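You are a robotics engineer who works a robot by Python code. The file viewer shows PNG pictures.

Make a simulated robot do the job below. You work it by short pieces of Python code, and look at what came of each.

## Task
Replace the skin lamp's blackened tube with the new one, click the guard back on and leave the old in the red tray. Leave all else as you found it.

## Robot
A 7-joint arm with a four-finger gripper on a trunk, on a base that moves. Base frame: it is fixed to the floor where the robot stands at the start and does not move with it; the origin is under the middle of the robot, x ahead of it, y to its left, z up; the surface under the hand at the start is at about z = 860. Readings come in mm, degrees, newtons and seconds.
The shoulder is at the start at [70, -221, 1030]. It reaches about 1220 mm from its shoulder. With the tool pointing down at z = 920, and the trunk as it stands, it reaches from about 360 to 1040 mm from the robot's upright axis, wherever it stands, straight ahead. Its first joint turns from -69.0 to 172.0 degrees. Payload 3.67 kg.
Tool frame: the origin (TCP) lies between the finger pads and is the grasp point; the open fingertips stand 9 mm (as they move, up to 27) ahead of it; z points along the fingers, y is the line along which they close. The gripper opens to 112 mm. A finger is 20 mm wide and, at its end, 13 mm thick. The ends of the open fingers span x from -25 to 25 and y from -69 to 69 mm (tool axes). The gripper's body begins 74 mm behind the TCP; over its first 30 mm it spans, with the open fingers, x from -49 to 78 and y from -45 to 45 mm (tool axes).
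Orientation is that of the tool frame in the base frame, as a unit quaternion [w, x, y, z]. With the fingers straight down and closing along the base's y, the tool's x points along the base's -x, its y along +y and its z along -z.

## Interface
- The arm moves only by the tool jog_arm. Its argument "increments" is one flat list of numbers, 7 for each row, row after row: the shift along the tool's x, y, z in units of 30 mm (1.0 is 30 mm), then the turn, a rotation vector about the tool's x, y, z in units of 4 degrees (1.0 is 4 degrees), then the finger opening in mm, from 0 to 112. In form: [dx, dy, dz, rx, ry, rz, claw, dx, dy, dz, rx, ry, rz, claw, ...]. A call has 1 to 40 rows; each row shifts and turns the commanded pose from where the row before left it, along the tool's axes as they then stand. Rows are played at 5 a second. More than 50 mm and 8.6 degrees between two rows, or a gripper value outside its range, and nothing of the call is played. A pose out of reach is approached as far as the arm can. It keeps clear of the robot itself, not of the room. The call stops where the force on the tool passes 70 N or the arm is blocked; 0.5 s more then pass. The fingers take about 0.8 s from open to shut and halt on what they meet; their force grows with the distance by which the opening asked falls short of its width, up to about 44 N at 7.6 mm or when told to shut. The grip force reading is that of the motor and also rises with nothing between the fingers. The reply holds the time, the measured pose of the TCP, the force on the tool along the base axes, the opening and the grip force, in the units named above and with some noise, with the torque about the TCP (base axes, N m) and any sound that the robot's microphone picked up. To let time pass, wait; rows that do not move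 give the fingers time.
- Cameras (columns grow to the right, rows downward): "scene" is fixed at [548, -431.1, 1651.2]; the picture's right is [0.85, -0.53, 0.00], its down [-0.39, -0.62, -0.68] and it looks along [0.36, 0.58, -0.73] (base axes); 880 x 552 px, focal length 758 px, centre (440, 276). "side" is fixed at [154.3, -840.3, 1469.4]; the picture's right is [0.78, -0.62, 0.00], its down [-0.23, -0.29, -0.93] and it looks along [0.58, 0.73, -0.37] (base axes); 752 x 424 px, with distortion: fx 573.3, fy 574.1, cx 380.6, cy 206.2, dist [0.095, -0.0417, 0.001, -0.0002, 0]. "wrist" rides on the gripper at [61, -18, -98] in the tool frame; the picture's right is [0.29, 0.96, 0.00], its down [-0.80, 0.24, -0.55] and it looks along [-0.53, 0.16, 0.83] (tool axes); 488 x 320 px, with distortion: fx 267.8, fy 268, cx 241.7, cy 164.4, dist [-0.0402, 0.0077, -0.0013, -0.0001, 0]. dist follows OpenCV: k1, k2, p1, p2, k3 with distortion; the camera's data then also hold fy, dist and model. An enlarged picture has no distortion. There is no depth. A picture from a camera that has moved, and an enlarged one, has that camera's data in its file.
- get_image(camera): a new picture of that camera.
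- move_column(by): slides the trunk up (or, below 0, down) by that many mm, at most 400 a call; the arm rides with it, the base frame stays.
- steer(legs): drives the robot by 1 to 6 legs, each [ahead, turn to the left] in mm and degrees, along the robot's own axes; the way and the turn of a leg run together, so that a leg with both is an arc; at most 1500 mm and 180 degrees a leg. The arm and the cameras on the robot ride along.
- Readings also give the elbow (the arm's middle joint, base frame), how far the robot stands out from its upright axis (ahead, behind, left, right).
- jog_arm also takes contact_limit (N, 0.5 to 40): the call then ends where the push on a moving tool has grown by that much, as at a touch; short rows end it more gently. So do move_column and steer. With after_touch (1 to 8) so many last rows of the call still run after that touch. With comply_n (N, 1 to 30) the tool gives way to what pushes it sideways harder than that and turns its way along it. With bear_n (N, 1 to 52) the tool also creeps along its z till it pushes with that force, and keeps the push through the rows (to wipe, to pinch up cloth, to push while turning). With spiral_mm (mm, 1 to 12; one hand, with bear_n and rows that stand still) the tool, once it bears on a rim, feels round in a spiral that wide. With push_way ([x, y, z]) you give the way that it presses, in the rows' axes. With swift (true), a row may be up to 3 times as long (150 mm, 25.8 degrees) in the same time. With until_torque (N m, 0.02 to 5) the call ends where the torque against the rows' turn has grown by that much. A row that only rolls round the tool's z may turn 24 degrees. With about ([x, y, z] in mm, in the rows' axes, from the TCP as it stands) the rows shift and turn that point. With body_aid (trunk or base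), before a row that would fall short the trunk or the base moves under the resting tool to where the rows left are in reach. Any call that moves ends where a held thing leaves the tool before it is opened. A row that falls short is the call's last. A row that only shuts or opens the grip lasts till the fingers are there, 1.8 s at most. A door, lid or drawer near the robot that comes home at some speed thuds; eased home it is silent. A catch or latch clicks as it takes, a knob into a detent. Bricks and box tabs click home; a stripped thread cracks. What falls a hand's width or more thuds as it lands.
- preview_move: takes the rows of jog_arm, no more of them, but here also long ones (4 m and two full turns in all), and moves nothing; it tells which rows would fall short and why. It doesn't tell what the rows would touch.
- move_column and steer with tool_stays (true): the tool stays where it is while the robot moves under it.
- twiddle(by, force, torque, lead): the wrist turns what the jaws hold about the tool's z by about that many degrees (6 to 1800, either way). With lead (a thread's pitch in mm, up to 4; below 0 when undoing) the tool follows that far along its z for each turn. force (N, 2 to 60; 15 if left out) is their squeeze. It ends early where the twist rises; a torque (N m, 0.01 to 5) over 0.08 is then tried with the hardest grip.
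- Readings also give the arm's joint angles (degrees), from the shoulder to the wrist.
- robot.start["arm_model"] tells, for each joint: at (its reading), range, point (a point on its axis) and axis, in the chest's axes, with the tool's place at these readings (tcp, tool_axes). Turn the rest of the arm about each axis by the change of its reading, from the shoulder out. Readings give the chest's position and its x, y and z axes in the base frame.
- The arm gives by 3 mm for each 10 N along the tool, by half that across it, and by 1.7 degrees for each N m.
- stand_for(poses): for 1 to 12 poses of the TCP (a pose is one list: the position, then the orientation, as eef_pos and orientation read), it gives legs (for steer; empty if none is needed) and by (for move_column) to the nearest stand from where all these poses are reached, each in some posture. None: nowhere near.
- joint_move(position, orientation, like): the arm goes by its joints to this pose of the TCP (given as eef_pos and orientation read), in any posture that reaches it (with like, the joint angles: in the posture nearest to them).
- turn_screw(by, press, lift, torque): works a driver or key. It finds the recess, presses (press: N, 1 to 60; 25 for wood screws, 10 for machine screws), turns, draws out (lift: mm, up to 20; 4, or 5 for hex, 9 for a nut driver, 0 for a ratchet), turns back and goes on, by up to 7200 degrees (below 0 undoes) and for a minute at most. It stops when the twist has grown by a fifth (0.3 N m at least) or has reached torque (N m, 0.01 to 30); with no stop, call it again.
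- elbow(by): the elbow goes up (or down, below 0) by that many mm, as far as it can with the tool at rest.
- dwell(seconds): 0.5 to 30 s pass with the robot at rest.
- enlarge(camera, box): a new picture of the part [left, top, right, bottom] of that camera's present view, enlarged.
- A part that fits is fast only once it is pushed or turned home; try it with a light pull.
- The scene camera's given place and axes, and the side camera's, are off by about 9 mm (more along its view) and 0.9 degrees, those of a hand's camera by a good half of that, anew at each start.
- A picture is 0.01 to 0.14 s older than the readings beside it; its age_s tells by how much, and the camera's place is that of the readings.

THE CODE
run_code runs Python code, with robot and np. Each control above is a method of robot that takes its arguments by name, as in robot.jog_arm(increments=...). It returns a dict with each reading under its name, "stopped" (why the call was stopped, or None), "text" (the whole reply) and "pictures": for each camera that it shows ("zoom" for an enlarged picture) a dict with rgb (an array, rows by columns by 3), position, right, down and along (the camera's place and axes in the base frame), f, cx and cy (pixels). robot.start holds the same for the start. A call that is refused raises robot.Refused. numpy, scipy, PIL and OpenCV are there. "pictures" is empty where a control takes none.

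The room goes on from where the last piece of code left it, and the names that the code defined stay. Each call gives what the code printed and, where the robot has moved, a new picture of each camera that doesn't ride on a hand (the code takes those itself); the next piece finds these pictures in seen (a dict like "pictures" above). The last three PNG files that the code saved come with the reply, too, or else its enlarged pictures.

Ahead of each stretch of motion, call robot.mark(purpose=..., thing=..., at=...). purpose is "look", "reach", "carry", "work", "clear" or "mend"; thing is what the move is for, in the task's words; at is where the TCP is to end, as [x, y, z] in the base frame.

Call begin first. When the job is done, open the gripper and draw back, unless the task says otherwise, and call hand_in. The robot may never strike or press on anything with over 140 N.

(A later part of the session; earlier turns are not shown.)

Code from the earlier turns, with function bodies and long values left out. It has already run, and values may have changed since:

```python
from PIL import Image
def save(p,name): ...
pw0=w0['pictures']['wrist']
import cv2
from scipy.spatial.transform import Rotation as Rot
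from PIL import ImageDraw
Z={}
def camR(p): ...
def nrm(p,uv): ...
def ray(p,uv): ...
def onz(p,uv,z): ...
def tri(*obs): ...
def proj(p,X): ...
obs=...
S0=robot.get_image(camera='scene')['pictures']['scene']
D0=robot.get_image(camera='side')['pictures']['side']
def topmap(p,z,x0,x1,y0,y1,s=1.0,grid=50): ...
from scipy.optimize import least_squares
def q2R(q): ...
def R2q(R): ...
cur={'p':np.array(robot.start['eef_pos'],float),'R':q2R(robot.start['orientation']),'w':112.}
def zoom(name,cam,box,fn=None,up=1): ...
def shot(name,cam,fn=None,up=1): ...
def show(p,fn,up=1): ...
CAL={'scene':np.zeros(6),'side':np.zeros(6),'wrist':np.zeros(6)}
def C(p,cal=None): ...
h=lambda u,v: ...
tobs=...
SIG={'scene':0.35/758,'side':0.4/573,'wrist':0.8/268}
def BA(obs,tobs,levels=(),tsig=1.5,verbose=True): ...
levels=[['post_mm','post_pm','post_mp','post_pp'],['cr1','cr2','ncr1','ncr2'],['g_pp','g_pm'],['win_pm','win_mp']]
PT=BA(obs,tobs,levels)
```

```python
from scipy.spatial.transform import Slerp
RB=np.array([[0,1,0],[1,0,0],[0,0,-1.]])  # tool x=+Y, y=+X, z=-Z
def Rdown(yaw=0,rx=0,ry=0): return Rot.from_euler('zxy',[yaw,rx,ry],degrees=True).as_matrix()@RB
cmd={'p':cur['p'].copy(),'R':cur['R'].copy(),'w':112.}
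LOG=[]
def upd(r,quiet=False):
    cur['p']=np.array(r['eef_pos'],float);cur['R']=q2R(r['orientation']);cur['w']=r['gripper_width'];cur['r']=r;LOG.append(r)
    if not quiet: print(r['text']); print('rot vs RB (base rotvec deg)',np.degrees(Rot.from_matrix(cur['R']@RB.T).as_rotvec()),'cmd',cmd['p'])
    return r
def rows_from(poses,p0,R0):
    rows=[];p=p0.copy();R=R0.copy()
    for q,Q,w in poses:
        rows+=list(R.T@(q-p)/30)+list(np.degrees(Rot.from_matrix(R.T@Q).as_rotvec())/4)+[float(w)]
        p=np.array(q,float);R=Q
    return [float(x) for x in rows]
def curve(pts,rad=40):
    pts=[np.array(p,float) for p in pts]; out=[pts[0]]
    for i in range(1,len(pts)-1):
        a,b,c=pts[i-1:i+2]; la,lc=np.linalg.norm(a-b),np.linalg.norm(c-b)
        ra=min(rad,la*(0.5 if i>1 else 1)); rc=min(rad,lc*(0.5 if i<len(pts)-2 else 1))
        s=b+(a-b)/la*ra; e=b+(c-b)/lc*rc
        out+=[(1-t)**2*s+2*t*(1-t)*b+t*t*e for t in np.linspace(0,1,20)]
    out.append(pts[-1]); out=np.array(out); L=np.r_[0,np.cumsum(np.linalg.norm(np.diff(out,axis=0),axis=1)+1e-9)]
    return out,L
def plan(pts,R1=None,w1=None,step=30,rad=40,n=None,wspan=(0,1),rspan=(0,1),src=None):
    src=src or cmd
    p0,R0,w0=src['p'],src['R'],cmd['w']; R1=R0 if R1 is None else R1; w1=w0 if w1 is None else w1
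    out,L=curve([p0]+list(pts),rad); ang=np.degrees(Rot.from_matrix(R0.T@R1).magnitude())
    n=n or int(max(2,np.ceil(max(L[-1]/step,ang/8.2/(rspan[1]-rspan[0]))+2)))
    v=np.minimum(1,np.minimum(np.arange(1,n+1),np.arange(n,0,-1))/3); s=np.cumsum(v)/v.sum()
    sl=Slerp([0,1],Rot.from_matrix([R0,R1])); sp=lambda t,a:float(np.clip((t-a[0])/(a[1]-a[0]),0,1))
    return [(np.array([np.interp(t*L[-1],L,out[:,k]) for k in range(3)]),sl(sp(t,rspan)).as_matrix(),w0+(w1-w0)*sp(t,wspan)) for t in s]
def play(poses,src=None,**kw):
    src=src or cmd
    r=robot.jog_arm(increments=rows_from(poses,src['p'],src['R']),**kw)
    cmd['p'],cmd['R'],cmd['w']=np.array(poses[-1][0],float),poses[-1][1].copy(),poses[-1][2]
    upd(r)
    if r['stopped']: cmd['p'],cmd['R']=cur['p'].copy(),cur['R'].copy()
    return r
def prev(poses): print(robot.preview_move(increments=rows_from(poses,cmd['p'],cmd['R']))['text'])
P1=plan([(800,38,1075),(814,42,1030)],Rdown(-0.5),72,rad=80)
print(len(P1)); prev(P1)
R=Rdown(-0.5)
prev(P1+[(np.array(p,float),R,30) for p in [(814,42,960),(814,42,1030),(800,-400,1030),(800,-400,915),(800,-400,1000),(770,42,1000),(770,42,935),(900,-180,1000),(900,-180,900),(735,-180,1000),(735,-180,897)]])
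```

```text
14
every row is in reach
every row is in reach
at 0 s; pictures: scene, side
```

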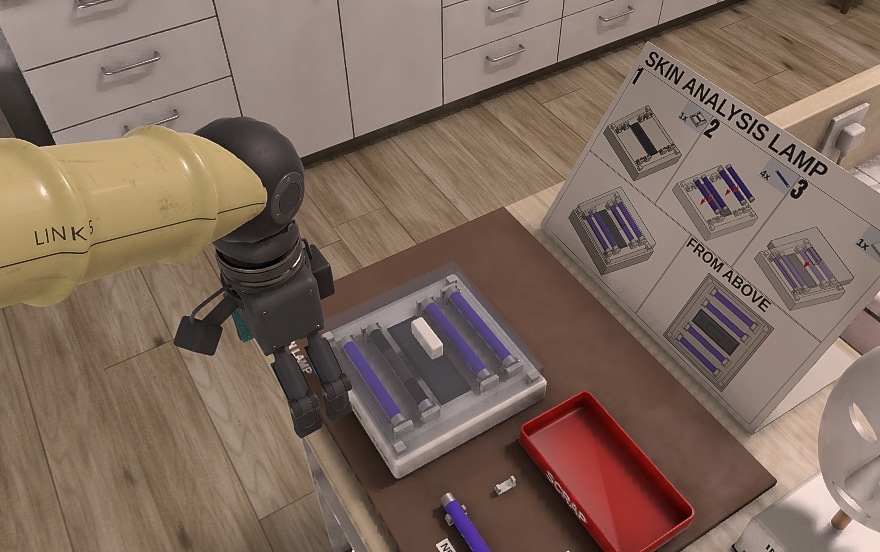

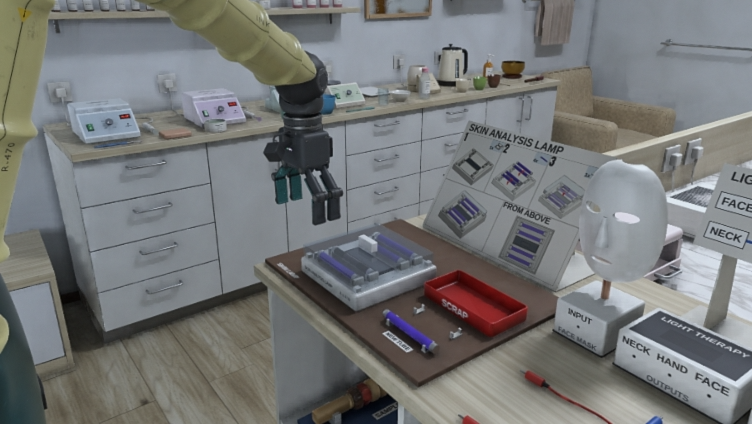

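```python
zoom('sT','scene',[500,380,790,552]); zoom('dT','side',[410,260,545,340]); zoom('sL','scene',[300,240,580,500])
robot.mark(purpose='reach',thing='guard',at=[814,42,963])
r=play(P1)
shot('w1','wrist','a.png',2)
zoom('s1','scene',[340,220,520,370],'b.png')
zoom('d1','side',[300,180,440,270],'c.png')
```

```text
time_s: 3.3
eef_pos: [815.1, 43.8, 1029.5]
orientation: [-0.001, 0.709, 0.705, -0.001]
wrist_force: [0.0, 0.6, 0.4]
torque: [0.01, -0.04, 0.01]
gripper_width: 71.7
grasp_force: 0.1
joint angles: [144.9, -12.3, 15.0, 78.5, 1.3, -64.7, 108.9]
elbow: [389.5, -102.9, 1422.9]
joints allow a turn about the tool's z of: [10.0, -320.0]
trunk travel left (down, up): [-478.0, 362.0]
robot x, y, heading: [1.0, -1.2, -0.1]
stands out: [876.0, 280.0, 300.0, 301.0]
chest position: [-0.4, 0.9, 1029.5]
chest axes: [[1.0, 0.0, -0.0001], [0.0, 1.0, 0.0], [0.0001, 0.0, 1.0]]
rot vs RB (base rotvec deg) [ 0.    0.16 -0.32] cmd [ 814.   42. 1030.]
at 3 s; pictures: scene, side, a.png, b.png, c.png
```

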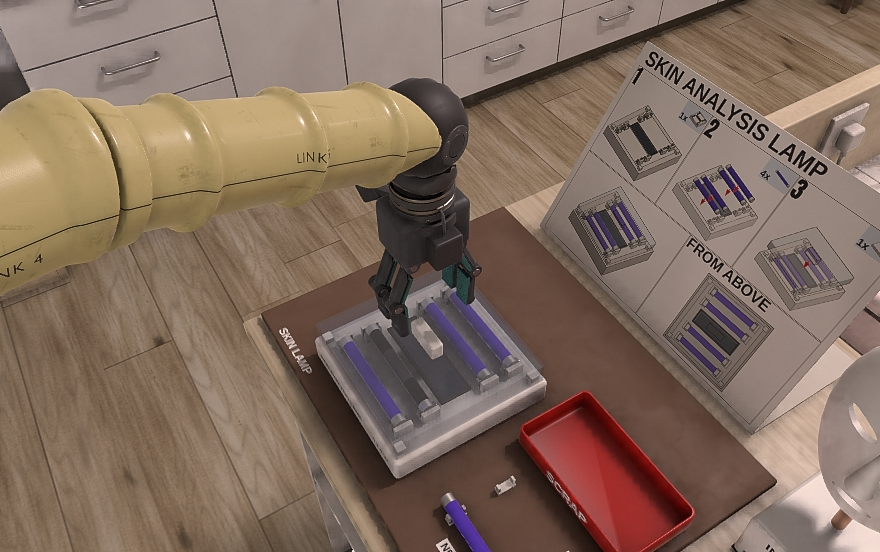

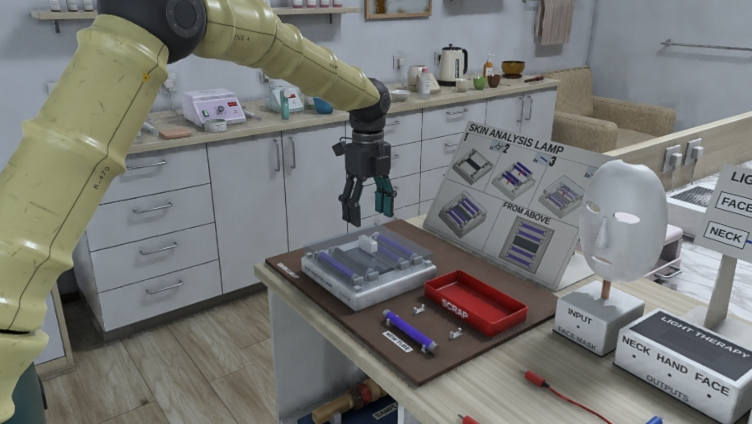

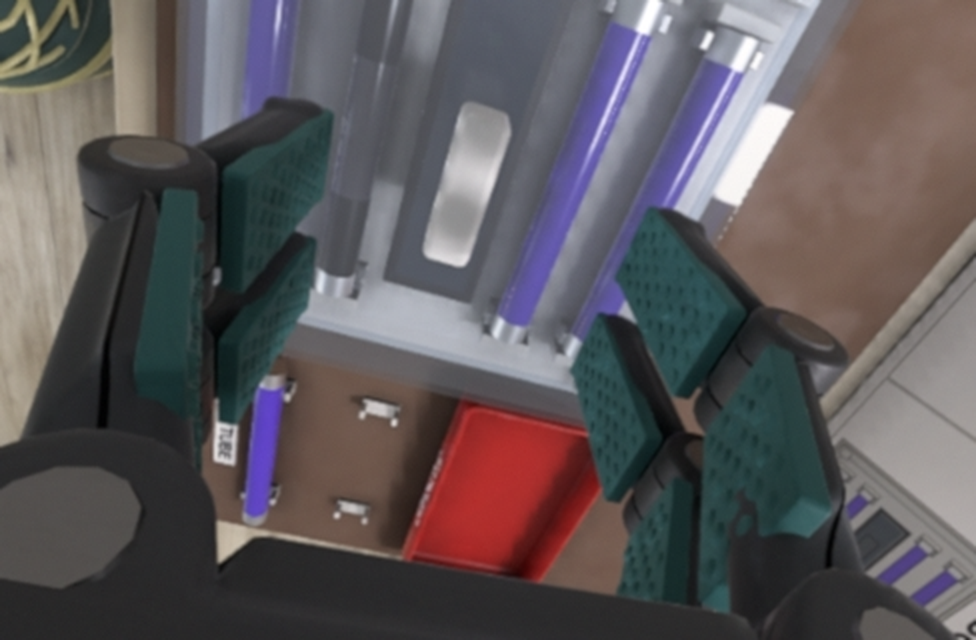

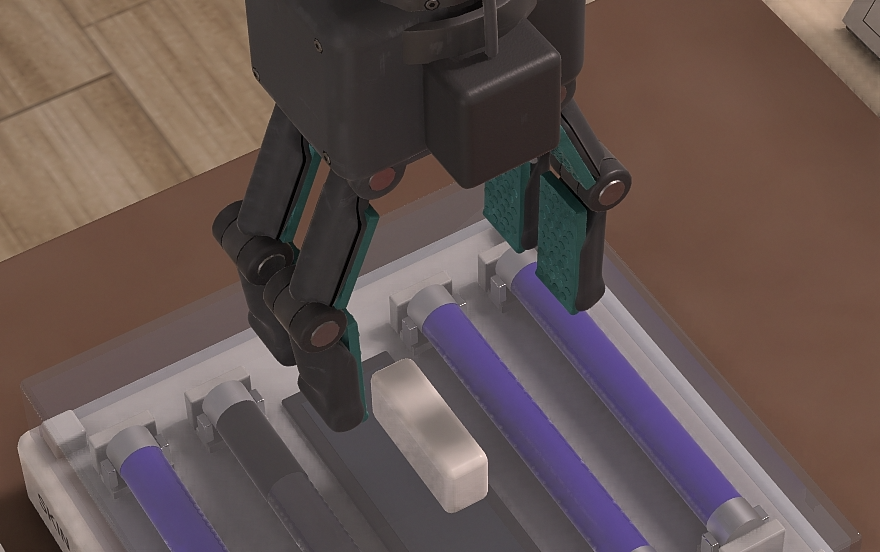

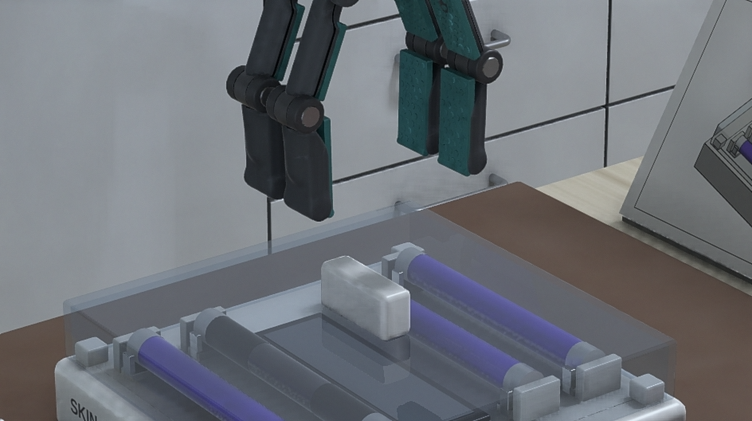

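```python
zoom('w1a','wrist',[150,40,310,145],'a.png',2)
zoom('w1b','wrist',[100,175,240,267],'b.png',2)
zoom('w1c','wrist',[150,100,310,205],'c.png',2)
for k in ['handle','cr1','cr2','ncr2','win_pm']:
    print(k,[ (a,(proj(C(a),PT[k])[0]*2+.5).round()) for a in ['w1a','w1b','w1c']])
```

```text
handle [('w1a', array([492., 354.])), ('w1b', array([ 909., -531.])), ('w1c', array([491., -13.]))]
cr1 [('w1a', array([ 151., 1014.])), ('w1b', array([524., 217.])), ('w1c', array([149., 650.]))]
cr2 [('w1a', array([ 241., 1034.])), ('w1b', array([625., 240.])), ('w1c', array([239., 670.]))]
ncr2 [('w1a', array([-59., 966.])), ('w1b', array([285., 163.])), ('w1c', array([-63., 602.]))]
win_pm [('w1a', array([517., 675.])), ('w1b', array([ 938., -167.])), ('w1c', array([516., 309.]))]
at 3 s; pictures: a.png, b.png, c.png
```

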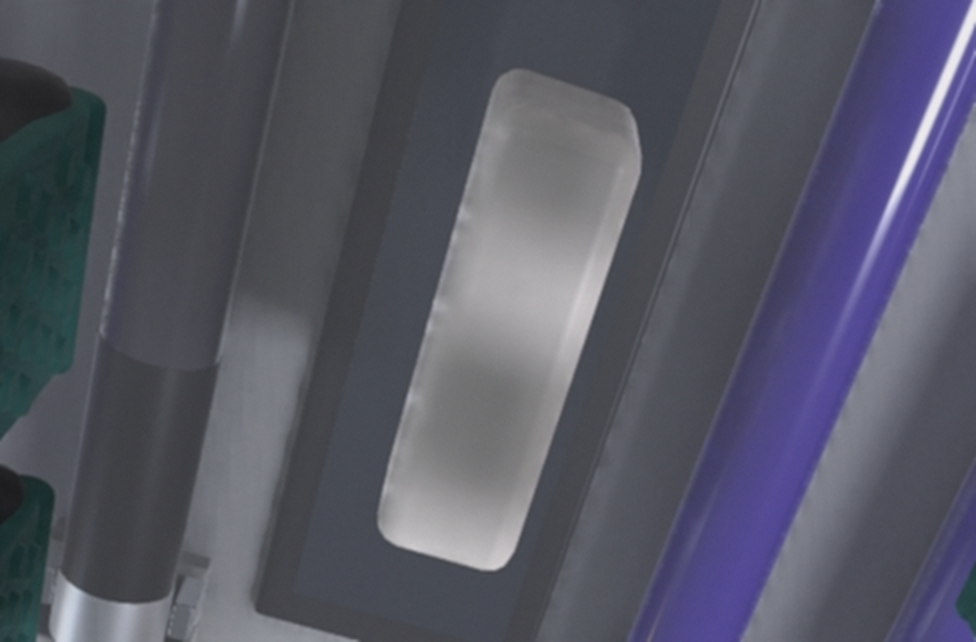

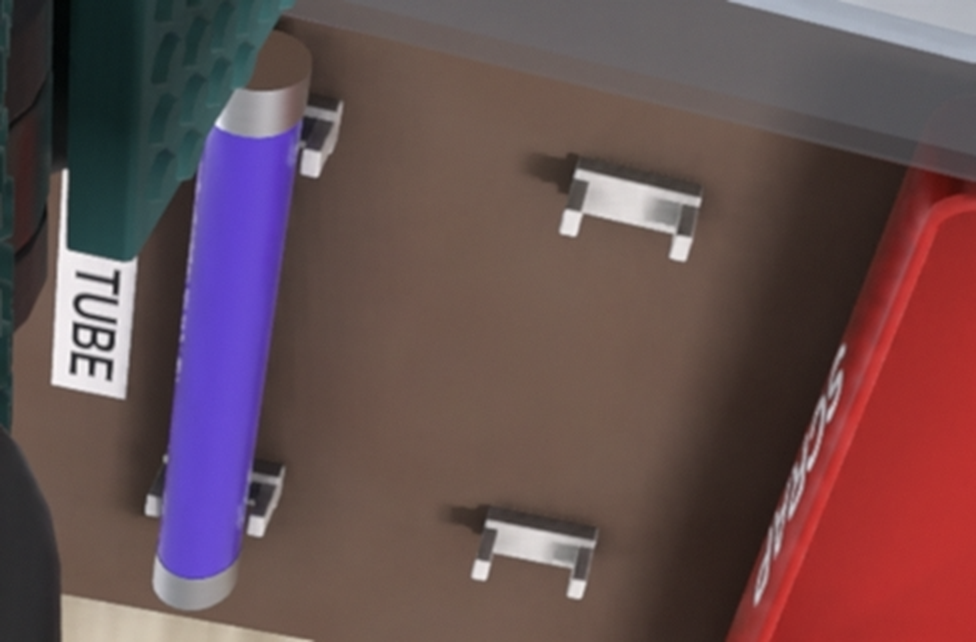

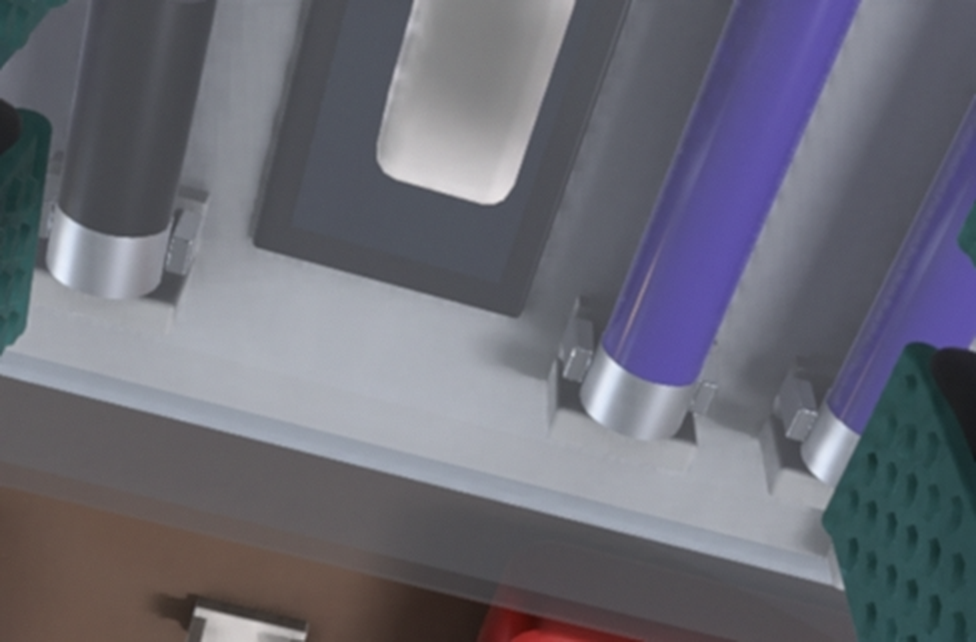

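```python
obs['cr1'].append(('w1b',h(569,230)));obs['cr2'].append(('w1b',h(678,254)));obs['ncr2'].append(('w1b',h(310,170)))
obs['cr3']=[('dB',(491,248)),('w1b',h(480,574))];obs['cr4']=[('dB',(534,229)),('w1b',h(575,592))]
obs['ncr3']=[('dB',(343,317)),('w1b',h(153,510))];obs['ncr4']=[('dB',(392,296)),('w1b',h(255,529))]
obs['win_pm'].append(('w1c',h(519,318)));obs['win_mm']=[('sC',(428,84)),('w1c',h(253,246))]
obs['c2p_m']=[('sC',(385,77)),('w1c',h(177,255))];obs['c3m_m']=[('sD',(228,239)),('w1c',h(575,364))]
obs['c3p_m']=[('sD',(314,194)),('w1c',h(705,398))];obs['c4m_m']=[('sD',(380,159)),('w1c',h(800,425))]
obs['handle'].append(('w1a',h(502,357)))
obs['post_mp'][0]=('s1',(62,423))
levels=[['post_mm','post_pm','post_mp','post_pp'],['cr1','cr2','ncr1','ncr2','cr3','cr4','ncr3','ncr4'],['g_pp','g_pm'],['win_pm','win_mp','win_mm'],['c2p_m','c3m_m','c3p_m','c4m_m']]
PT=BA(obs,tobs[:12],levels,tsig=3)
for a,uv,t in tobs[12:]: print(a,np.array(uv),proj(C(a),Z[a]['tp']+Z[a]['tR']@np.array(t))[0])
def tool(X,a=None):
    p,R=(cur['p'],cur['R']) if a is None else (Z[a]['tp'],Z[a]['tR'])
    return R.T@(X-p)
for o in [[('s1',(574,315)),('d1',(467,176)),('w1',h(570,370))],[('s1',(537,274)),('d1',(438,162)),('w1',h(602,314))],[('s1',(518,253)),('d1',(425,155)),('w1',h(615,277))],[('s1',(484,214)),('d1',(398,142)),('w1',h(651,207))],[('s1',(367,420)),('d1',(333,215)),('w1',h(307,307))]]:
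    X,e=tri(*[(C(a),b) for a,b in o]); print(tool(X),e)
```

```text
{'scene': array([-9.39, -2.12, -7.09, -0.91, -0.21, -0.13]), 'side': array([ 1.78,  3.41,  1.07,  0.15, -0.5 , -0.37]), 'wrist': array([ 4.16,  4.78,  1.59,  0.59, -0.14,  0.02])}
post_mm [721.43 -48.55 913.98] sd [0.8 0.8 1.9] [('sC', 1.5), ('dD', 3.0), ('wB', 1.6)]
post_pm [902.44 -49.49 914.11] sd [1.2 1.1 2. ] [('sD', 0.9), ('dD', 0.8), ('wA', 4.3)]
post_mp [722.67 132.75 914.08] sd [1.1 1.6 2. ] [('s1', 1.3), ('dC', 1.3), ('wA', 1.9)]
post_pp [903.55 130.43 914.09] sd [1.5 1.5 2. ] [('sB', 0.4), ('dC', 0.3), ('wA', 1.1)]
handle [812.11  40.61 956.59] sd [0.8 0.9 1.8] [('sA', 0.3), ('dC', 1.3), ('wA', 2.3), ('w1a', 0.3)]
cr1 [ 788.12 -135.92  884.16] sd [0.9 0.9 1.9] [('sE', 3.7), ('dB', 3.5), ('wB', 1.2), ('w1b', 4.8)]
cr2 [ 807.2  -136.45  884.17] sd [1.3 0.9 1.9] [('sE', 6.6), ('dB', 4.1), ('wB', 3.5), ('w1b', 5.5)]
ncr1 [ 727.08 -134.7   884.04] sd [0.7 0.8 1.9] [('sE', 0.9), ('dB', 1.0), ('wB', 1.2)]
ncr2 [ 745.95 -135.18  884.06] sd [0.7 0.8 1.9] [('sE', 1.0), ('dB', 0.5), ('wB', 0.9), ('w1b', 1.2)]
g_pp [911.48 137.92 935.73] sd [1.7 1.7 2.3] [('sB', 0.8), ('dE', 1.7), ('wA', 0.8)]
g_pm [911.12 -58.24 935.74] sd [1.4 1.2 2.3] [('sD', 0.9), ('dD', 1.9), ('wA', 2.5)]
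win_pm [831.55 -25.5  909.71] sd [0.8 0.7 1.9] [('sD', 0.7), ('dD', 1.9), ('w1c', 0.1)]
win_mp [791.53 104.   909.81] sd [1.  1.3 1.9] [('sA', 0.8), ('dC', 2.4)]
cr3 [ 790.29 -235.47  884.13] sd [1.1 1.5 1.9] [('dB', 0.2), ('w1b', 0.4)]
cr4 [ 810.   -236.04  884.09] sd [1.1 1.5 1.9] [('dB', 0.3), ('w1b', 0.3)]
ncr3 [ 724.66 -234.42  884.15] sd [1.1 1.5 1.9] [('dB', 0.2), ('w1b', 0.3)]
ncr4 [ 745.03 -235.36  884.12] sd [1.1 1.5 1.9] [('dB', 0.2), ('w1b', 0.3)]
win_mm [790.65 -24.78 909.82] sd [0.7 0.7 1.9] [('sC', 0.9), ('w1c', 1.9)]
c2p_m [781.01 -24.45 920.06] sd [0.7 0.7 1.9] [('sC', 1.2), ('w1c', 2.5)]
c3m_m [840.98 -25.05 920.1 ] sd [0.8 0.8 1.9] [('sD', 0.4), ('w1c', 0.8)]
c3p_m [861.38 -25.17 920.09] sd [0.9 0.8 1.9] [('sD', 0.1), ('w1c', 0.2)]
c4m_m [877.13 -25.32 920.14] sd [0.9 0.8 1.9] [('sD', 0.2), ('w1c', 0.4)]
tool res [ 1.2 -0.5  0.4 -0.6  0.7 -0.3  0.6 -0.3  1.5 -0.3 -1.1 -0.   1.1 -0.2 -1.2 -0.1 -2.6 -0.1 -2.4  0.5 -2.3  0.5 -2.3  1. ]
w0 [102.75  48.25] [111.67  47.13]
w0 [102.75  96.25] [109.77  95.95]
w0 [101.75 120.25] [109.04 117.23]
w0 [101.25 156.25] [107.91 154.66]
w0 [374.25 128.75] [370.39 124.05]
w0 [353.25 163.75] [348.57 160.43]
w0 [342.25 182.25] [338.83 176.56]
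w0 [324.75 209.75] [321.34 205.36]
[-26.34  36.16  24.21] [0.9, 1.2, 1.4]
[-5.99 36.24 24.24] [1.2, 1.4, 2.4]
[ 4.59 36.04 24.7 ] [1.2, 0.6, 1.6]
[24.48 36.07 24.85] [1.5, 0.6, 2.0]
[-27.69 -38.3   24.17] [0.2, 0.5, 0.4]
at 3 s; pictures: none, as the robot has not moved
```

```python
zoom('sE','scene',[420,460,580,552])
PT=BA(obs,tobs[:12],levels,tsig=3)
for a,uv,t in tobs[12:]: print(a,np.array(uv),proj(C(a),Z[a]['tp']+Z[a]['tR']@np.array(t))[0])
for o in [[('s1',(574,315)),('d1',(467,176)),('w1',h(570,370))],[('s1',(537,274)),('d1',(438,162)),('w1',h(602,314))],[('s1',(518,253)),('d1',(425,155)),('w1',h(615,277))],[('s1',(484,214)),('d1',(398,142)),('w1',h(651,207))],[('s1',(367,420)),('d1',(333,215)),('w1',h(307,307))]]:
    X,e=tri(*[(C(a),b) for a,b in o]); print(tool(X),e)
```

```text
{'scene': array([-10.56,   1.52,  -7.65,  -0.77,  -0.1 ,   0.69]), 'side': array([ 1.52,  0.4 ,  3.98, -0.01, -0.49, -0.32]), 'wrist': array([ 1.43,  3.09,  5.77,  0.31,  0.17, -0.03])}
post_mm [719.19 -48.91 915.25] sd [0.7 0.7 1.9] [('sC', 0.2), ('dD', 1.1), ('wB', 0.7)]
post_pm [898.99 -52.27 915.38] sd [1.1 0.9 1.9] [('sD', 0.6), ('dD', 0.4), ('wA', 1.6)]
post_mp [722.37 132.15 915.31] sd [1.  1.5 1.9] [('s1', 0.0), ('dC', 0.5), ('wA', 0.6)]
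post_pp [902.34 127.83 915.26] sd [1.5 1.4 1.9] [('sB', 0.5), ('dC', 0.5), ('wA', 1.1)]
handle [810.87  39.62 956.57] sd [0.8 0.8 1.7] [('sA', 0.4), ('dC', 1.7), ('wA', 2.3), ('w1a', 0.5)]
cr1 [ 792.21 -134.61  883.68] sd [0.6 0.8 1.9] [('sE', 0.3), ('dB', 0.1), ('wB', 1.9), ('w1b', 0.8)]
cr2 [ 812.05 -134.95  883.69] sd [0.6 0.8 1.9] [('sE', 0.1), ('dB', 0.4), ('wB', 0.5), ('w1b', 0.5)]
ncr1 [ 727.41 -132.97  883.67] sd [0.6 0.7 1.9] [('sE', 0.1), ('dB', 0.1), ('wB', 0.4)]
ncr2 [ 747.39 -133.69  883.7 ] sd [0.6 0.7 1.9] [('sE', 0.2), ('dB', 0.3), ('wB', 0.4), ('w1b', 0.7)]
g_pp [911.12 136.05 935.7 ] sd [1.6 1.6 2.1] [('sB', 0.2), ('dE', 1.0), ('wA', 0.6)]
g_pm [908.24 -60.45 935.76] sd [1.2 1.  2.1] [('sD', 0.2), ('dD', 0.6), ('wA', 0.9)]
win_pm [829.74 -26.24 909.21] sd [0.7 0.7 1.8] [('sD', 0.6), ('dD', 0.6), ('w1c', 0.8)]
win_mp [791.25 104.19 909.31] sd [1.  1.2 1.8] [('sA', 0.9), ('dC', 3.0)]
cr3 [ 790.87 -234.15  883.73] sd [1.  1.4 1.9] [('dB', 0.2), ('w1b', 0.2)]
cr4 [ 810.44 -234.82  883.7 ] sd [1.1 1.4 1.9] [('dB', 0.0), ('w1b', 0.1)]
ncr3 [ 725.74 -232.77  883.73] sd [1.  1.4 1.9] [('dB', 0.2), ('w1b', 0.3)]
ncr4 [ 745.95 -233.81  883.7 ] sd [1.  1.4 1.9] [('dB', 0.2), ('w1b', 0.4)]
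win_mm [788.84 -25.11 909.28] sd [0.6 0.6 1.8] [('sC', 0.1), ('w1c', 0.2)]
c2p_m [779.5  -24.42 918.66] sd [0.6 0.6 1.8] [('sC', 0.4), ('w1c', 0.7)]
c3m_m [839.26 -25.69 918.65] sd [0.7 0.7 1.8] [('sD', 0.1), ('w1c', 0.2)]
c3p_m [859.6  -26.04 918.61] sd [0.8 0.7 1.8] [('sD', 0.2), ('w1c', 0.3)]
c4m_m [875.31 -26.36 918.64] sd [0.9 0.8 1.8] [('sD', 0.1), ('w1c', 0.1)]
tool res [ 0.6 -0.2 -0.2 -0.4  0.2 -0.1  0.1 -0.2  1.1  0.3 -1.3  0.5  0.8  0.3 -1.4  0.3 -0.7 -0.3 -0.6 -0.  -0.6 -0.2 -0.7  0.2]
w0 [102.75  48.25] [111.53  44.58]
w0 [102.75  96.25] [109.44  95.66]
w0 [101.75 120.25] [108.64 117.79]
w0 [101.25 156.25] [107.4  156.46]
w0 [374.25 128.75] [379.57 125.35]
w0 [353.25 163.75] [356.17 162.62]
w0 [342.25 182.25] [345.76 179.08]
w0 [324.75 209.75] [327.13 208.35]
[-27.23  34.83  25.  ] [0.2, 0.2, 0.0]
[-7.07 34.84 24.82] [0.6, 0.4, 0.9]
[ 3.37 34.6  25.14] [0.5, 0.4, 0.1]
[22.95 34.51 25.  ] [0.6, 0.1, 0.5]
[-27.81 -38.83  24.67] [0.3, 0.3, 0.1]
at 3 s; pictures: 046_zoom.png
```

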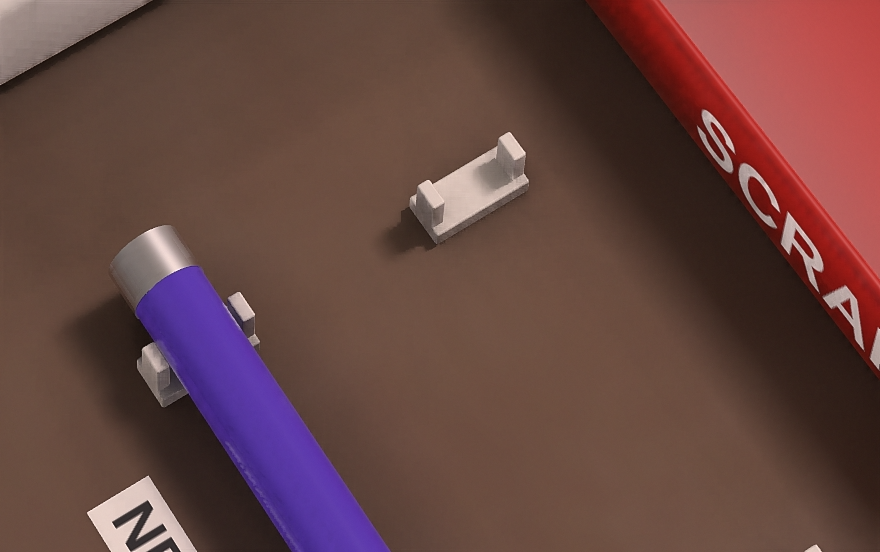

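```python
YAW=-1.1
robot.mark(purpose='reach',thing='guard',at=[811.6,40,968])
r=play(plan([(811.6,40.0,968)],Rdown(YAW-0.15),32,step=20))
shot('w2','wrist','a.png',2)
zoom('s2','scene',[355,275,502,367],'b.png')
zoom('d2','side',[305,205,430,276],'c.png')
```

```text
time_s: 5.0
eef_pos: [813.1, 39.9, 968.2]
orientation: [-0.002, 0.713, 0.701, -0.001]
wrist_force: [0.4, -0.3, -1.0]
torque: [0.01, 0.0, -0.02]
gripper_width: 32.0
grasp_force: 0.2
joint angles: [142.5, -13.2, 14.0, 82.0, 2.0, -58.8, 109.0]
elbow: [405.7, -92.5, 1408.4]
joints allow a turn about the tool's z of: [10.0, -320.0]
trunk travel left (down, up): [-478.0, 362.0]
robot x, y, heading: [1.0, -1.2, -0.1]
stands out: [875.0, 280.0, 300.0, 302.0]
chest position: [-0.3, 0.9, 1029.6]
chest axes: [[1.0, 0.0, -0.0003], [0.0, 1.0, 0.0], [0.0003, 0.0, 1.0]]
rot vs RB (base rotvec deg) [ 0.08  0.24 -0.97] cmd [811.6  40.  968. ]
at 5 s; pictures: scene, side, a.png, b.png, c.png
```

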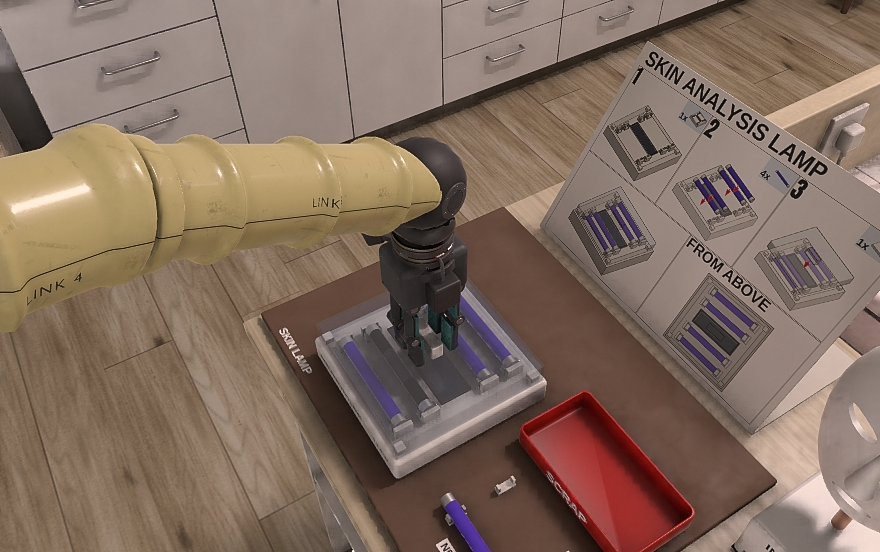

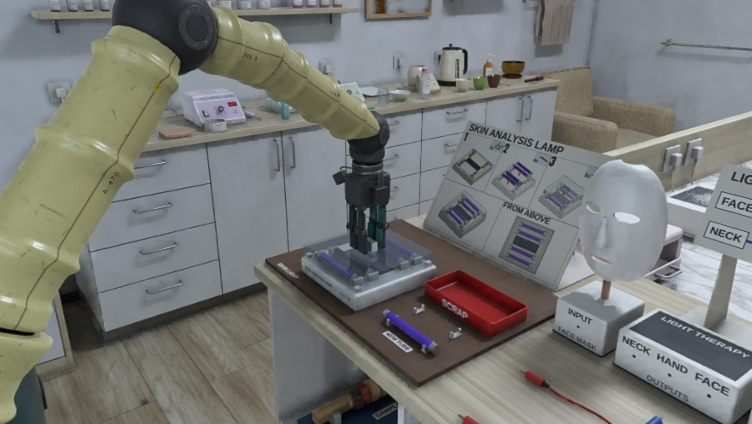

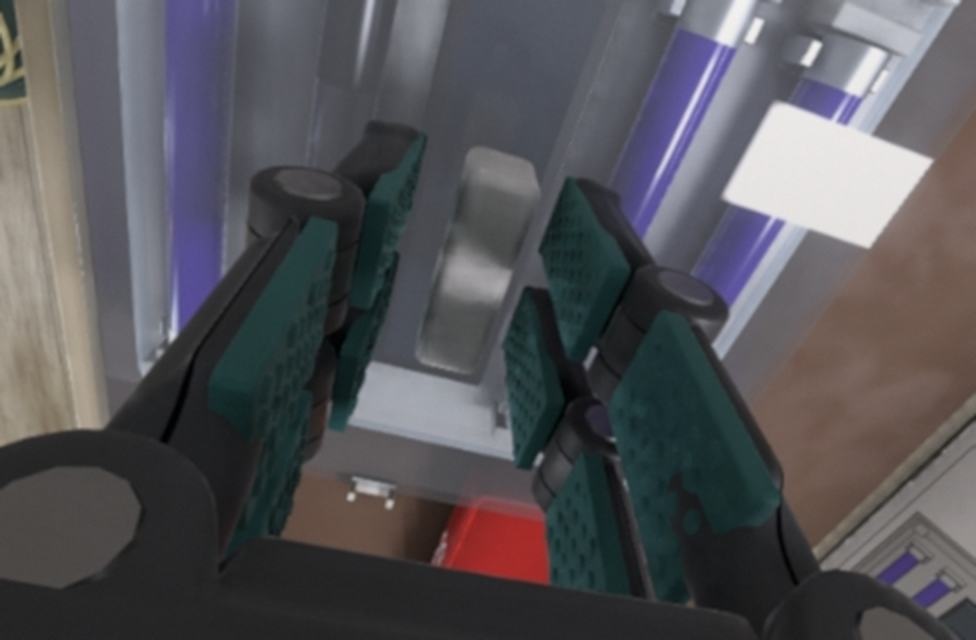

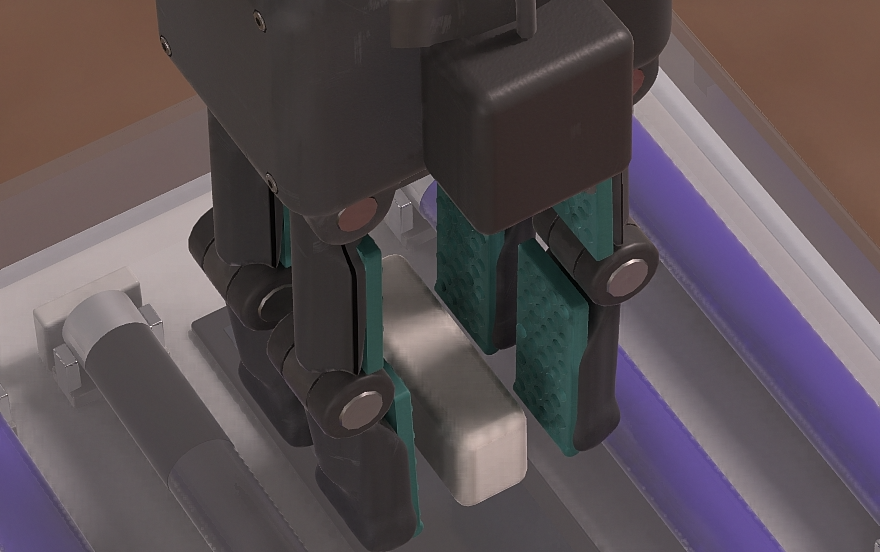

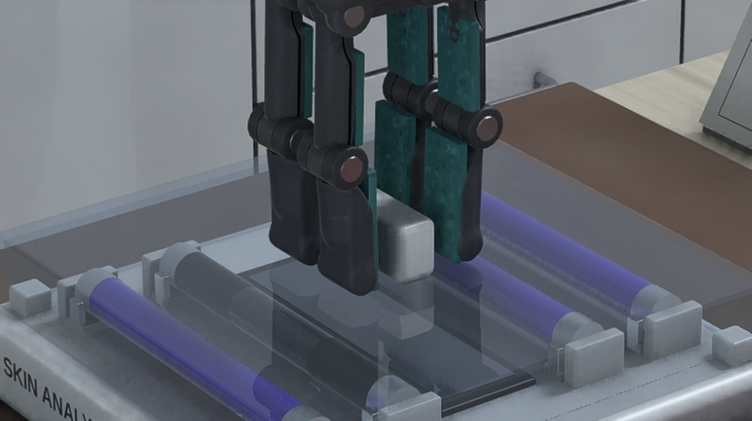

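```python
def T(*o):
    X,e=tri(*[(C(a),b) for a,b in o]); print(X,'tool',tool(X),e); return X
A=T(('s2',(569,457)),('d2',(457,263)),('w2',h(504,395)))
B=T(('s2',(423,528)),('d2',(378,288)))
D=T(('s2',(435,290)),('w2',h(568,177)))
E=T(('s2',(488,355)),('w2',h(539,251)))
F=T(('s2',(514,386)),('w2',h(526,286)))
print((A+B)/2,(A+D)/2, PT['handle'])
# knuckle pin centres
k1=T(('s2',(361,410)),('d2',(351,169)));k2=T(('s2',(627,277)),('d2',(487,128)));print((k1+k2)/2)
# mat, table, tray, lead
print('mat corner +y,-x'); T(('S0',(261,314)),('dE',(106,181)))
print('table corner'); T(('S0',(244,320)),('dE',(68,202)))
print('label corner'); T(('sE',(149,476)),('dB',(157,242)));T(('sE',(87,513)),('dB',(124,256)))
```

```text
[824.13   7.06 946.84] tool [-32.68  11.68  21.26] [2.3, 4.6, 5.6]
[793.08  15.53 938.9 ] tool [-24.75 -19.48  29.35] [0.3, 0.3]
[826.38  63.76 939.06] tool [24.04 12.99 29.11] [0.1, 0.1]
[826.25  43.97 939.04] tool [ 4.25 13.2  29.11] [0.1, 0.1]
[826.04  34.01 939.97] tool [-5.71 13.15 28.17] [0.1, 0.1]
[808.61  11.3  942.87] [825.25  35.41 942.95] [810.87  39.62 956.57]
[779.71  12.88 988.97] tool [-27.56 -33.01 -20.67] [0.1, 0.1]
[838.24  12.5  988.57] tool [-26.94  25.51 -20.51] [0.1, 0.1]
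[808.97  12.69 988.77]
mat corner +y,-x
[674.31 246.71 871.21] tool [ 204.29 -141.87   97.87] [0.9, 0.9]
table corner
[653.41 263.72 854.92] tool [ 220.92 -162.98  114.28] [1.0, 1.0]
label corner
[ 716.47 -148.41  871.37] tool [-190.05  -93.01   96.97] [0.0, 0.0]
[ 702.45 -148.03  871.32] tool [-189.91 -107.03   97.08] [0.1, 0.1]
at 5 s; pictures: none, as the robot has not moved
```

```python
G=np.array([812.4,40.2,968.]); RG=cmd['R'].copy()
r=play([(G,RG,0),(G,RG,0)])
G_meas=(cur['p'].copy(),cur['R'].copy())
shot('w3','wrist'); zoom('s3','scene',[355,275,502,367]); zoom('w3a','wrist',[160,60,340,200])
if 8<cur['w']<18:
    robot.mark(purpose='work',thing='guard',at=[812.4,40.2,986])
    r=play([(G+[0,0,dz],RG,0) for dz in (1.5,3.5,6,9,12,15,18,18,18)])
zoom('d4','side',[290,215,450,320],'a.png')
```

```text
time_s: 5.8
eef_pos: [812.4, 41.9, 967.5]
orientation: [-0.002, 0.714, 0.701, -0.001]
wrist_force: [-3.9, -2.2, 3.1]
torque: [-0.58, 0.16, -0.41]
gripper_width: 16.3
grasp_force: 44.0
joint angles: [142.4, -13.2, 14.0, 81.8, 2.0, -58.9, 109.1]
elbow: [407.8, -91.4, 1408.7]
joints allow a turn about the tool's z of: [10.0, -320.0]
trunk travel left (down, up): [-478.0, 362.0]
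robot x, y, heading: [1.0, -1.2, -0.1]
stands out: [876.0, 280.0, 300.0, 302.0]
chest position: [-0.7, 0.7, 1029.6]
chest axes: [[1.0, -0.0001, 0.0001], [0.0001, 1.0, 0.0002], [-0.0001, -0.0002, 1.0]]
rot vs RB (base rotvec deg) [ 0.08  0.24 -1.05] cmd [812.4  40.2 968. ]
time_s: 7.6
eef_pos: [813.2, 42.1, 986.9]
orientation: [-0.002, 0.713, 0.701, -0.001]
wrist_force: [1.3, 0.1, -1.6]
mean force: [-0.3, 0.23, -1.67]
torque: [0.0, -0.02, -0.02]
gripper_width: 16.3
grasp_force: 43.6
joint angles: [143.3, -13.1, 14.1, 80.9, 2.2, -60.7, 109.0]
elbow: [400.3, -94.6, 1413.3]
joints allow a turn about the tool's z of: [0.0, -320.0]
trunk travel left (down, up): [-478.0, 362.0]
robot x, y, heading: [1.0, -1.2, -0.1]
stands out: [877.0, 280.0, 300.0, 302.0]
chest position: [-0.2, 0.8, 1029.5]
chest axes: [[1.0, 0.0, -0.0004], [0.0, 1.0, 0.0], [0.0004, 0.0, 1.0]]
heard: pop
rot vs RB (base rotvec deg) [ 0.08  0.24 -0.97] cmd [812.4  40.2 986. ]
at 8 s; pictures: scene, side, a.png
```

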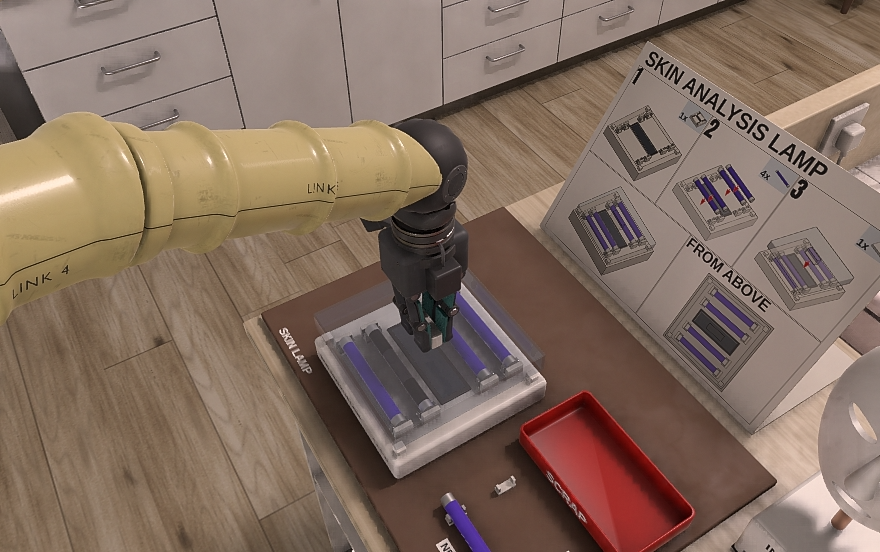

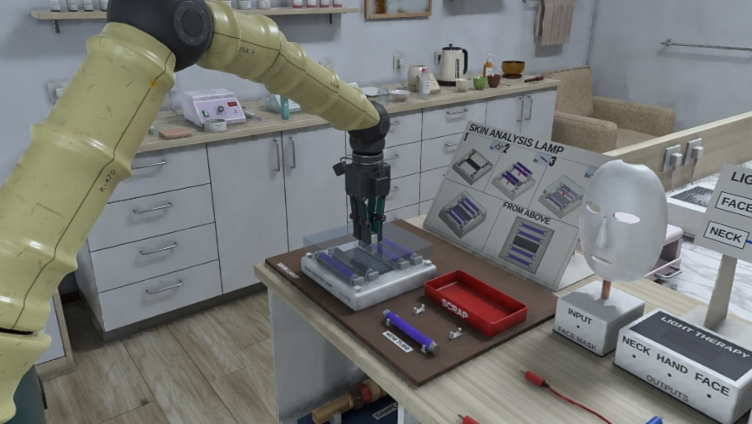

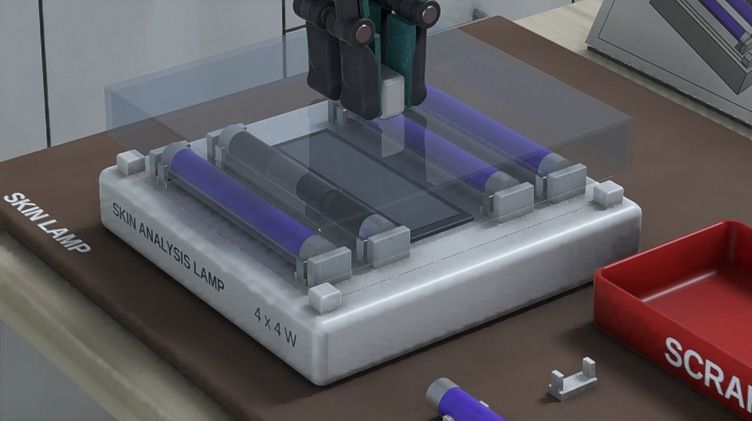

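```python
shot('w4','wrist'); zoom('w4a','wrist',[160,60,340,200]); zoom('s4','scene',[300,240,580,500])
topmap(C('D0'),865,600,1200,-650,300).save('a.png')
topmap(C('S0'),871,600,1200,-650,300).save('b.png')
print('card edge',onz(C('S0'),(542,229),859.3),onz(C('S0'),(751,434),859.3))
print('mat far corners',onz(C('S0'),(504,207),871.3),onz(C('S0'),(776,482),871.3), onz(C('D0'),(417,381),871.3))
print('tray rim'); 
for a,b in [((520,428),(424,284)),((586,391),(459,269)),((697,512),(528,306))]: T(('S0',a),('D0',b))
for uv in [(338,196),(365,210),(432,246),(457,264),(520,303),(580,335),(660,376),(720,415),(78,382),(105,402)]:
    print(uv,onz(C('dG'),uv,862),onz(C('dG'),uv,870),onz(C('dG'),uv,878))
print('mask box',onz(C('dG'),(474,28),859.3),onz(C('dG'),(675,138),859.3))
zoom('dI','side',[530,355,655,424],'c.png')
```

```text
card edge [1098.25  178.75  859.3 ] [1091.73 -233.03  859.3 ]
mat far corners [1070.88  239.08  871.3 ] [1059.9  -293.27  871.3 ] [ 665.81 -283.5   871.3 ]
tray rim
[850.93 -94.11 896.76] tool [-135.67   40.42   89.78] [0.1, 0.1]
[943.61 -99.15 902.67] tool [-139.13  133.14   83.47] [0.3, 0.3]
[ 944.23 -276.84  900.82] tool [-316.79  136.79   85.06] [0.2, 0.2]
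(338, 196) [ 826.71 -358.32  862.  ] [ 817.87 -364.66  870.  ] [ 809.03 -371.01  878.  ]
(365, 210) [ 828.19 -370.37  862.  ] [ 819.33 -376.56  870.  ] [ 810.47 -382.74  878.  ]
(432, 246) [ 831.15 -399.9   862.  ] [ 822.26 -405.69  870.  ] [ 813.36 -411.49  878.  ]
(457, 264) [ 830.06 -412.23  862.  ] [ 821.17 -417.86  870.  ] [ 812.29 -423.5   878.  ]
(520, 303) [ 830.33 -440.1   862.  ] [ 821.45 -445.36  870.  ] [ 812.56 -450.63  878.  ]
(580, 335) [ 832.93 -463.92  862.  ] [ 824.01 -468.87  870.  ] [ 815.09 -473.81  878.  ]
(660, 376) [ 836.99 -493.91  862.  ] [ 828.02 -498.46  870.  ] [ 819.05 -503.01  878.  ]
(720, 415) [ 836.29 -517.79  862.  ] [ 827.32 -522.03  870.  ] [ 818.36 -526.26  878.  ]
(78, 382) [ 672.06 -369.55  862.  ] [ 665.27 -375.75  870.  ] [ 658.47 -381.94  878.  ]
(105, 402) [ 672.42 -382.4   862.  ] [ 665.62 -388.42  870.  ] [ 658.82 -394.45  878.  ]
mask box [ 969.09 -316.96  859.3 ] [ 968.17 -416.29  859.3 ]
at 8 s; pictures: a.png, b.png, c.png
```

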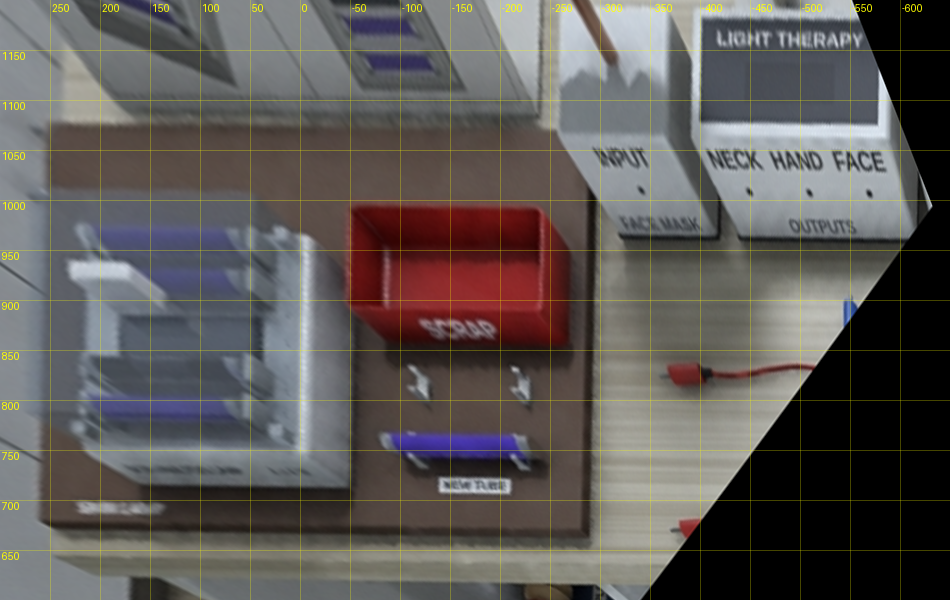

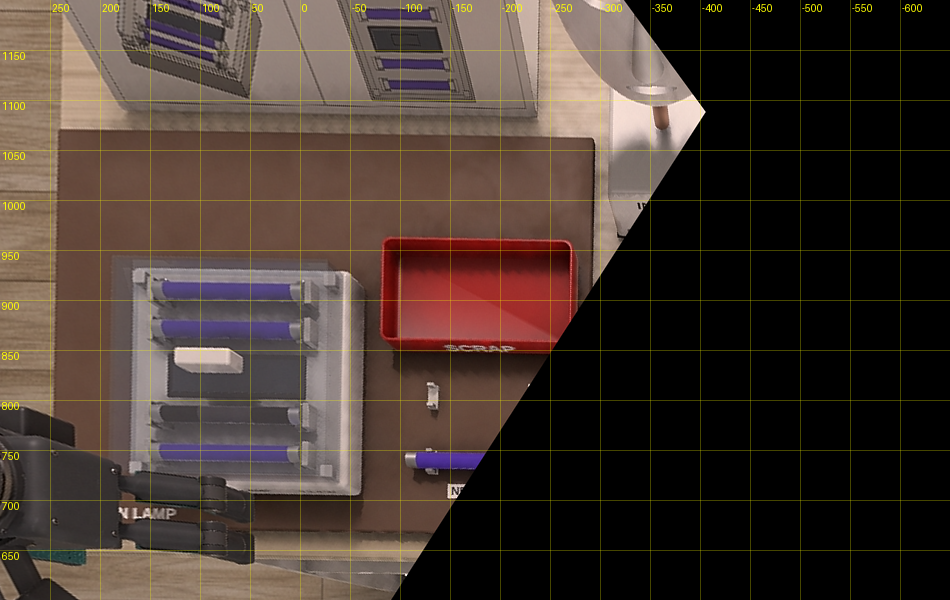

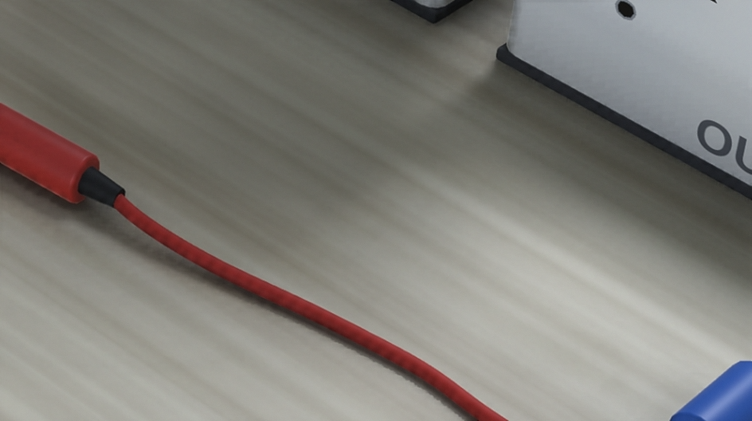

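```python
RP=Rot.from_euler('x',-1.4,degrees=True).as_matrix()@RG
robot.mark(purpose='carry',thing='guard',at=[810,-398,922])
P=plan([(812.4,40.2,1018),(810,-398,1018),(810,-398,940)],RP,0,step=36,rad=32)
print(np.array([p[0] for p in P]))
r=play(P)
shot('w5','wrist','a.png',2)
zoom('d5','side',[410,260,700,424],'b.png')
```

```text
[[ 812.39   38.9   997.54]
 [ 812.32   24.8  1014.98]
 [ 812.13   -9.75 1018.  ]
 [ 811.94  -44.68 1018.  ]
 [ 811.74  -79.62 1018.  ]
 [ 811.55 -114.56 1018.  ]
 [ 811.36 -149.49 1018.  ]
 [ 811.17 -184.43 1018.  ]
 [ 810.98 -219.37 1018.  ]
 [ 810.79 -254.31 1018.  ]
 [ 810.6  -289.24 1018.  ]
 [ 810.4  -324.18 1018.  ]
 [ 810.21 -359.12 1018.  ]
 [ 810.04 -391.39 1008.44]
 [ 810.   -398.    974.94]
 [ 810.   -398.    951.65]
 [ 810.   -398.    940.  ]]
time_s: 11.6
eef_pos: [810.2, -396.5, 938.9]
orientation: [0.005, 0.715, 0.699, -0.008]
wrist_force: [0.6, -0.4, -2.4]
torque: [0.0, 0.0, -0.02]
gripper_width: 16.3
grasp_force: 44.0
joint angles: [143.0, 13.7, -3.9, 87.8, -12.0, -54.4, 86.9]
elbow: [403.5, -349.0, 1409.3]
joints allow a turn about the tool's z of: [120.0, -290.0]
trunk travel left (down, up): [-478.0, 362.0]
robot x, y, heading: [1.0, -1.2, -0.1]
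stands out: [868.0, 280.0, 300.0, 444.0]
chest position: [-0.3, 0.4, 1029.9]
chest axes: [[1.0, -0.0001, -0.0003], [0.0001, 1.0, 0.0005], [0.0003, -0.0005, 1.0]]
rot vs RB (base rotvec deg) [-1.05  0.24 -1.3 ] cmd [ 810. -398.  940.]
at 12 s; pictures: scene, side, a.png, b.png
```

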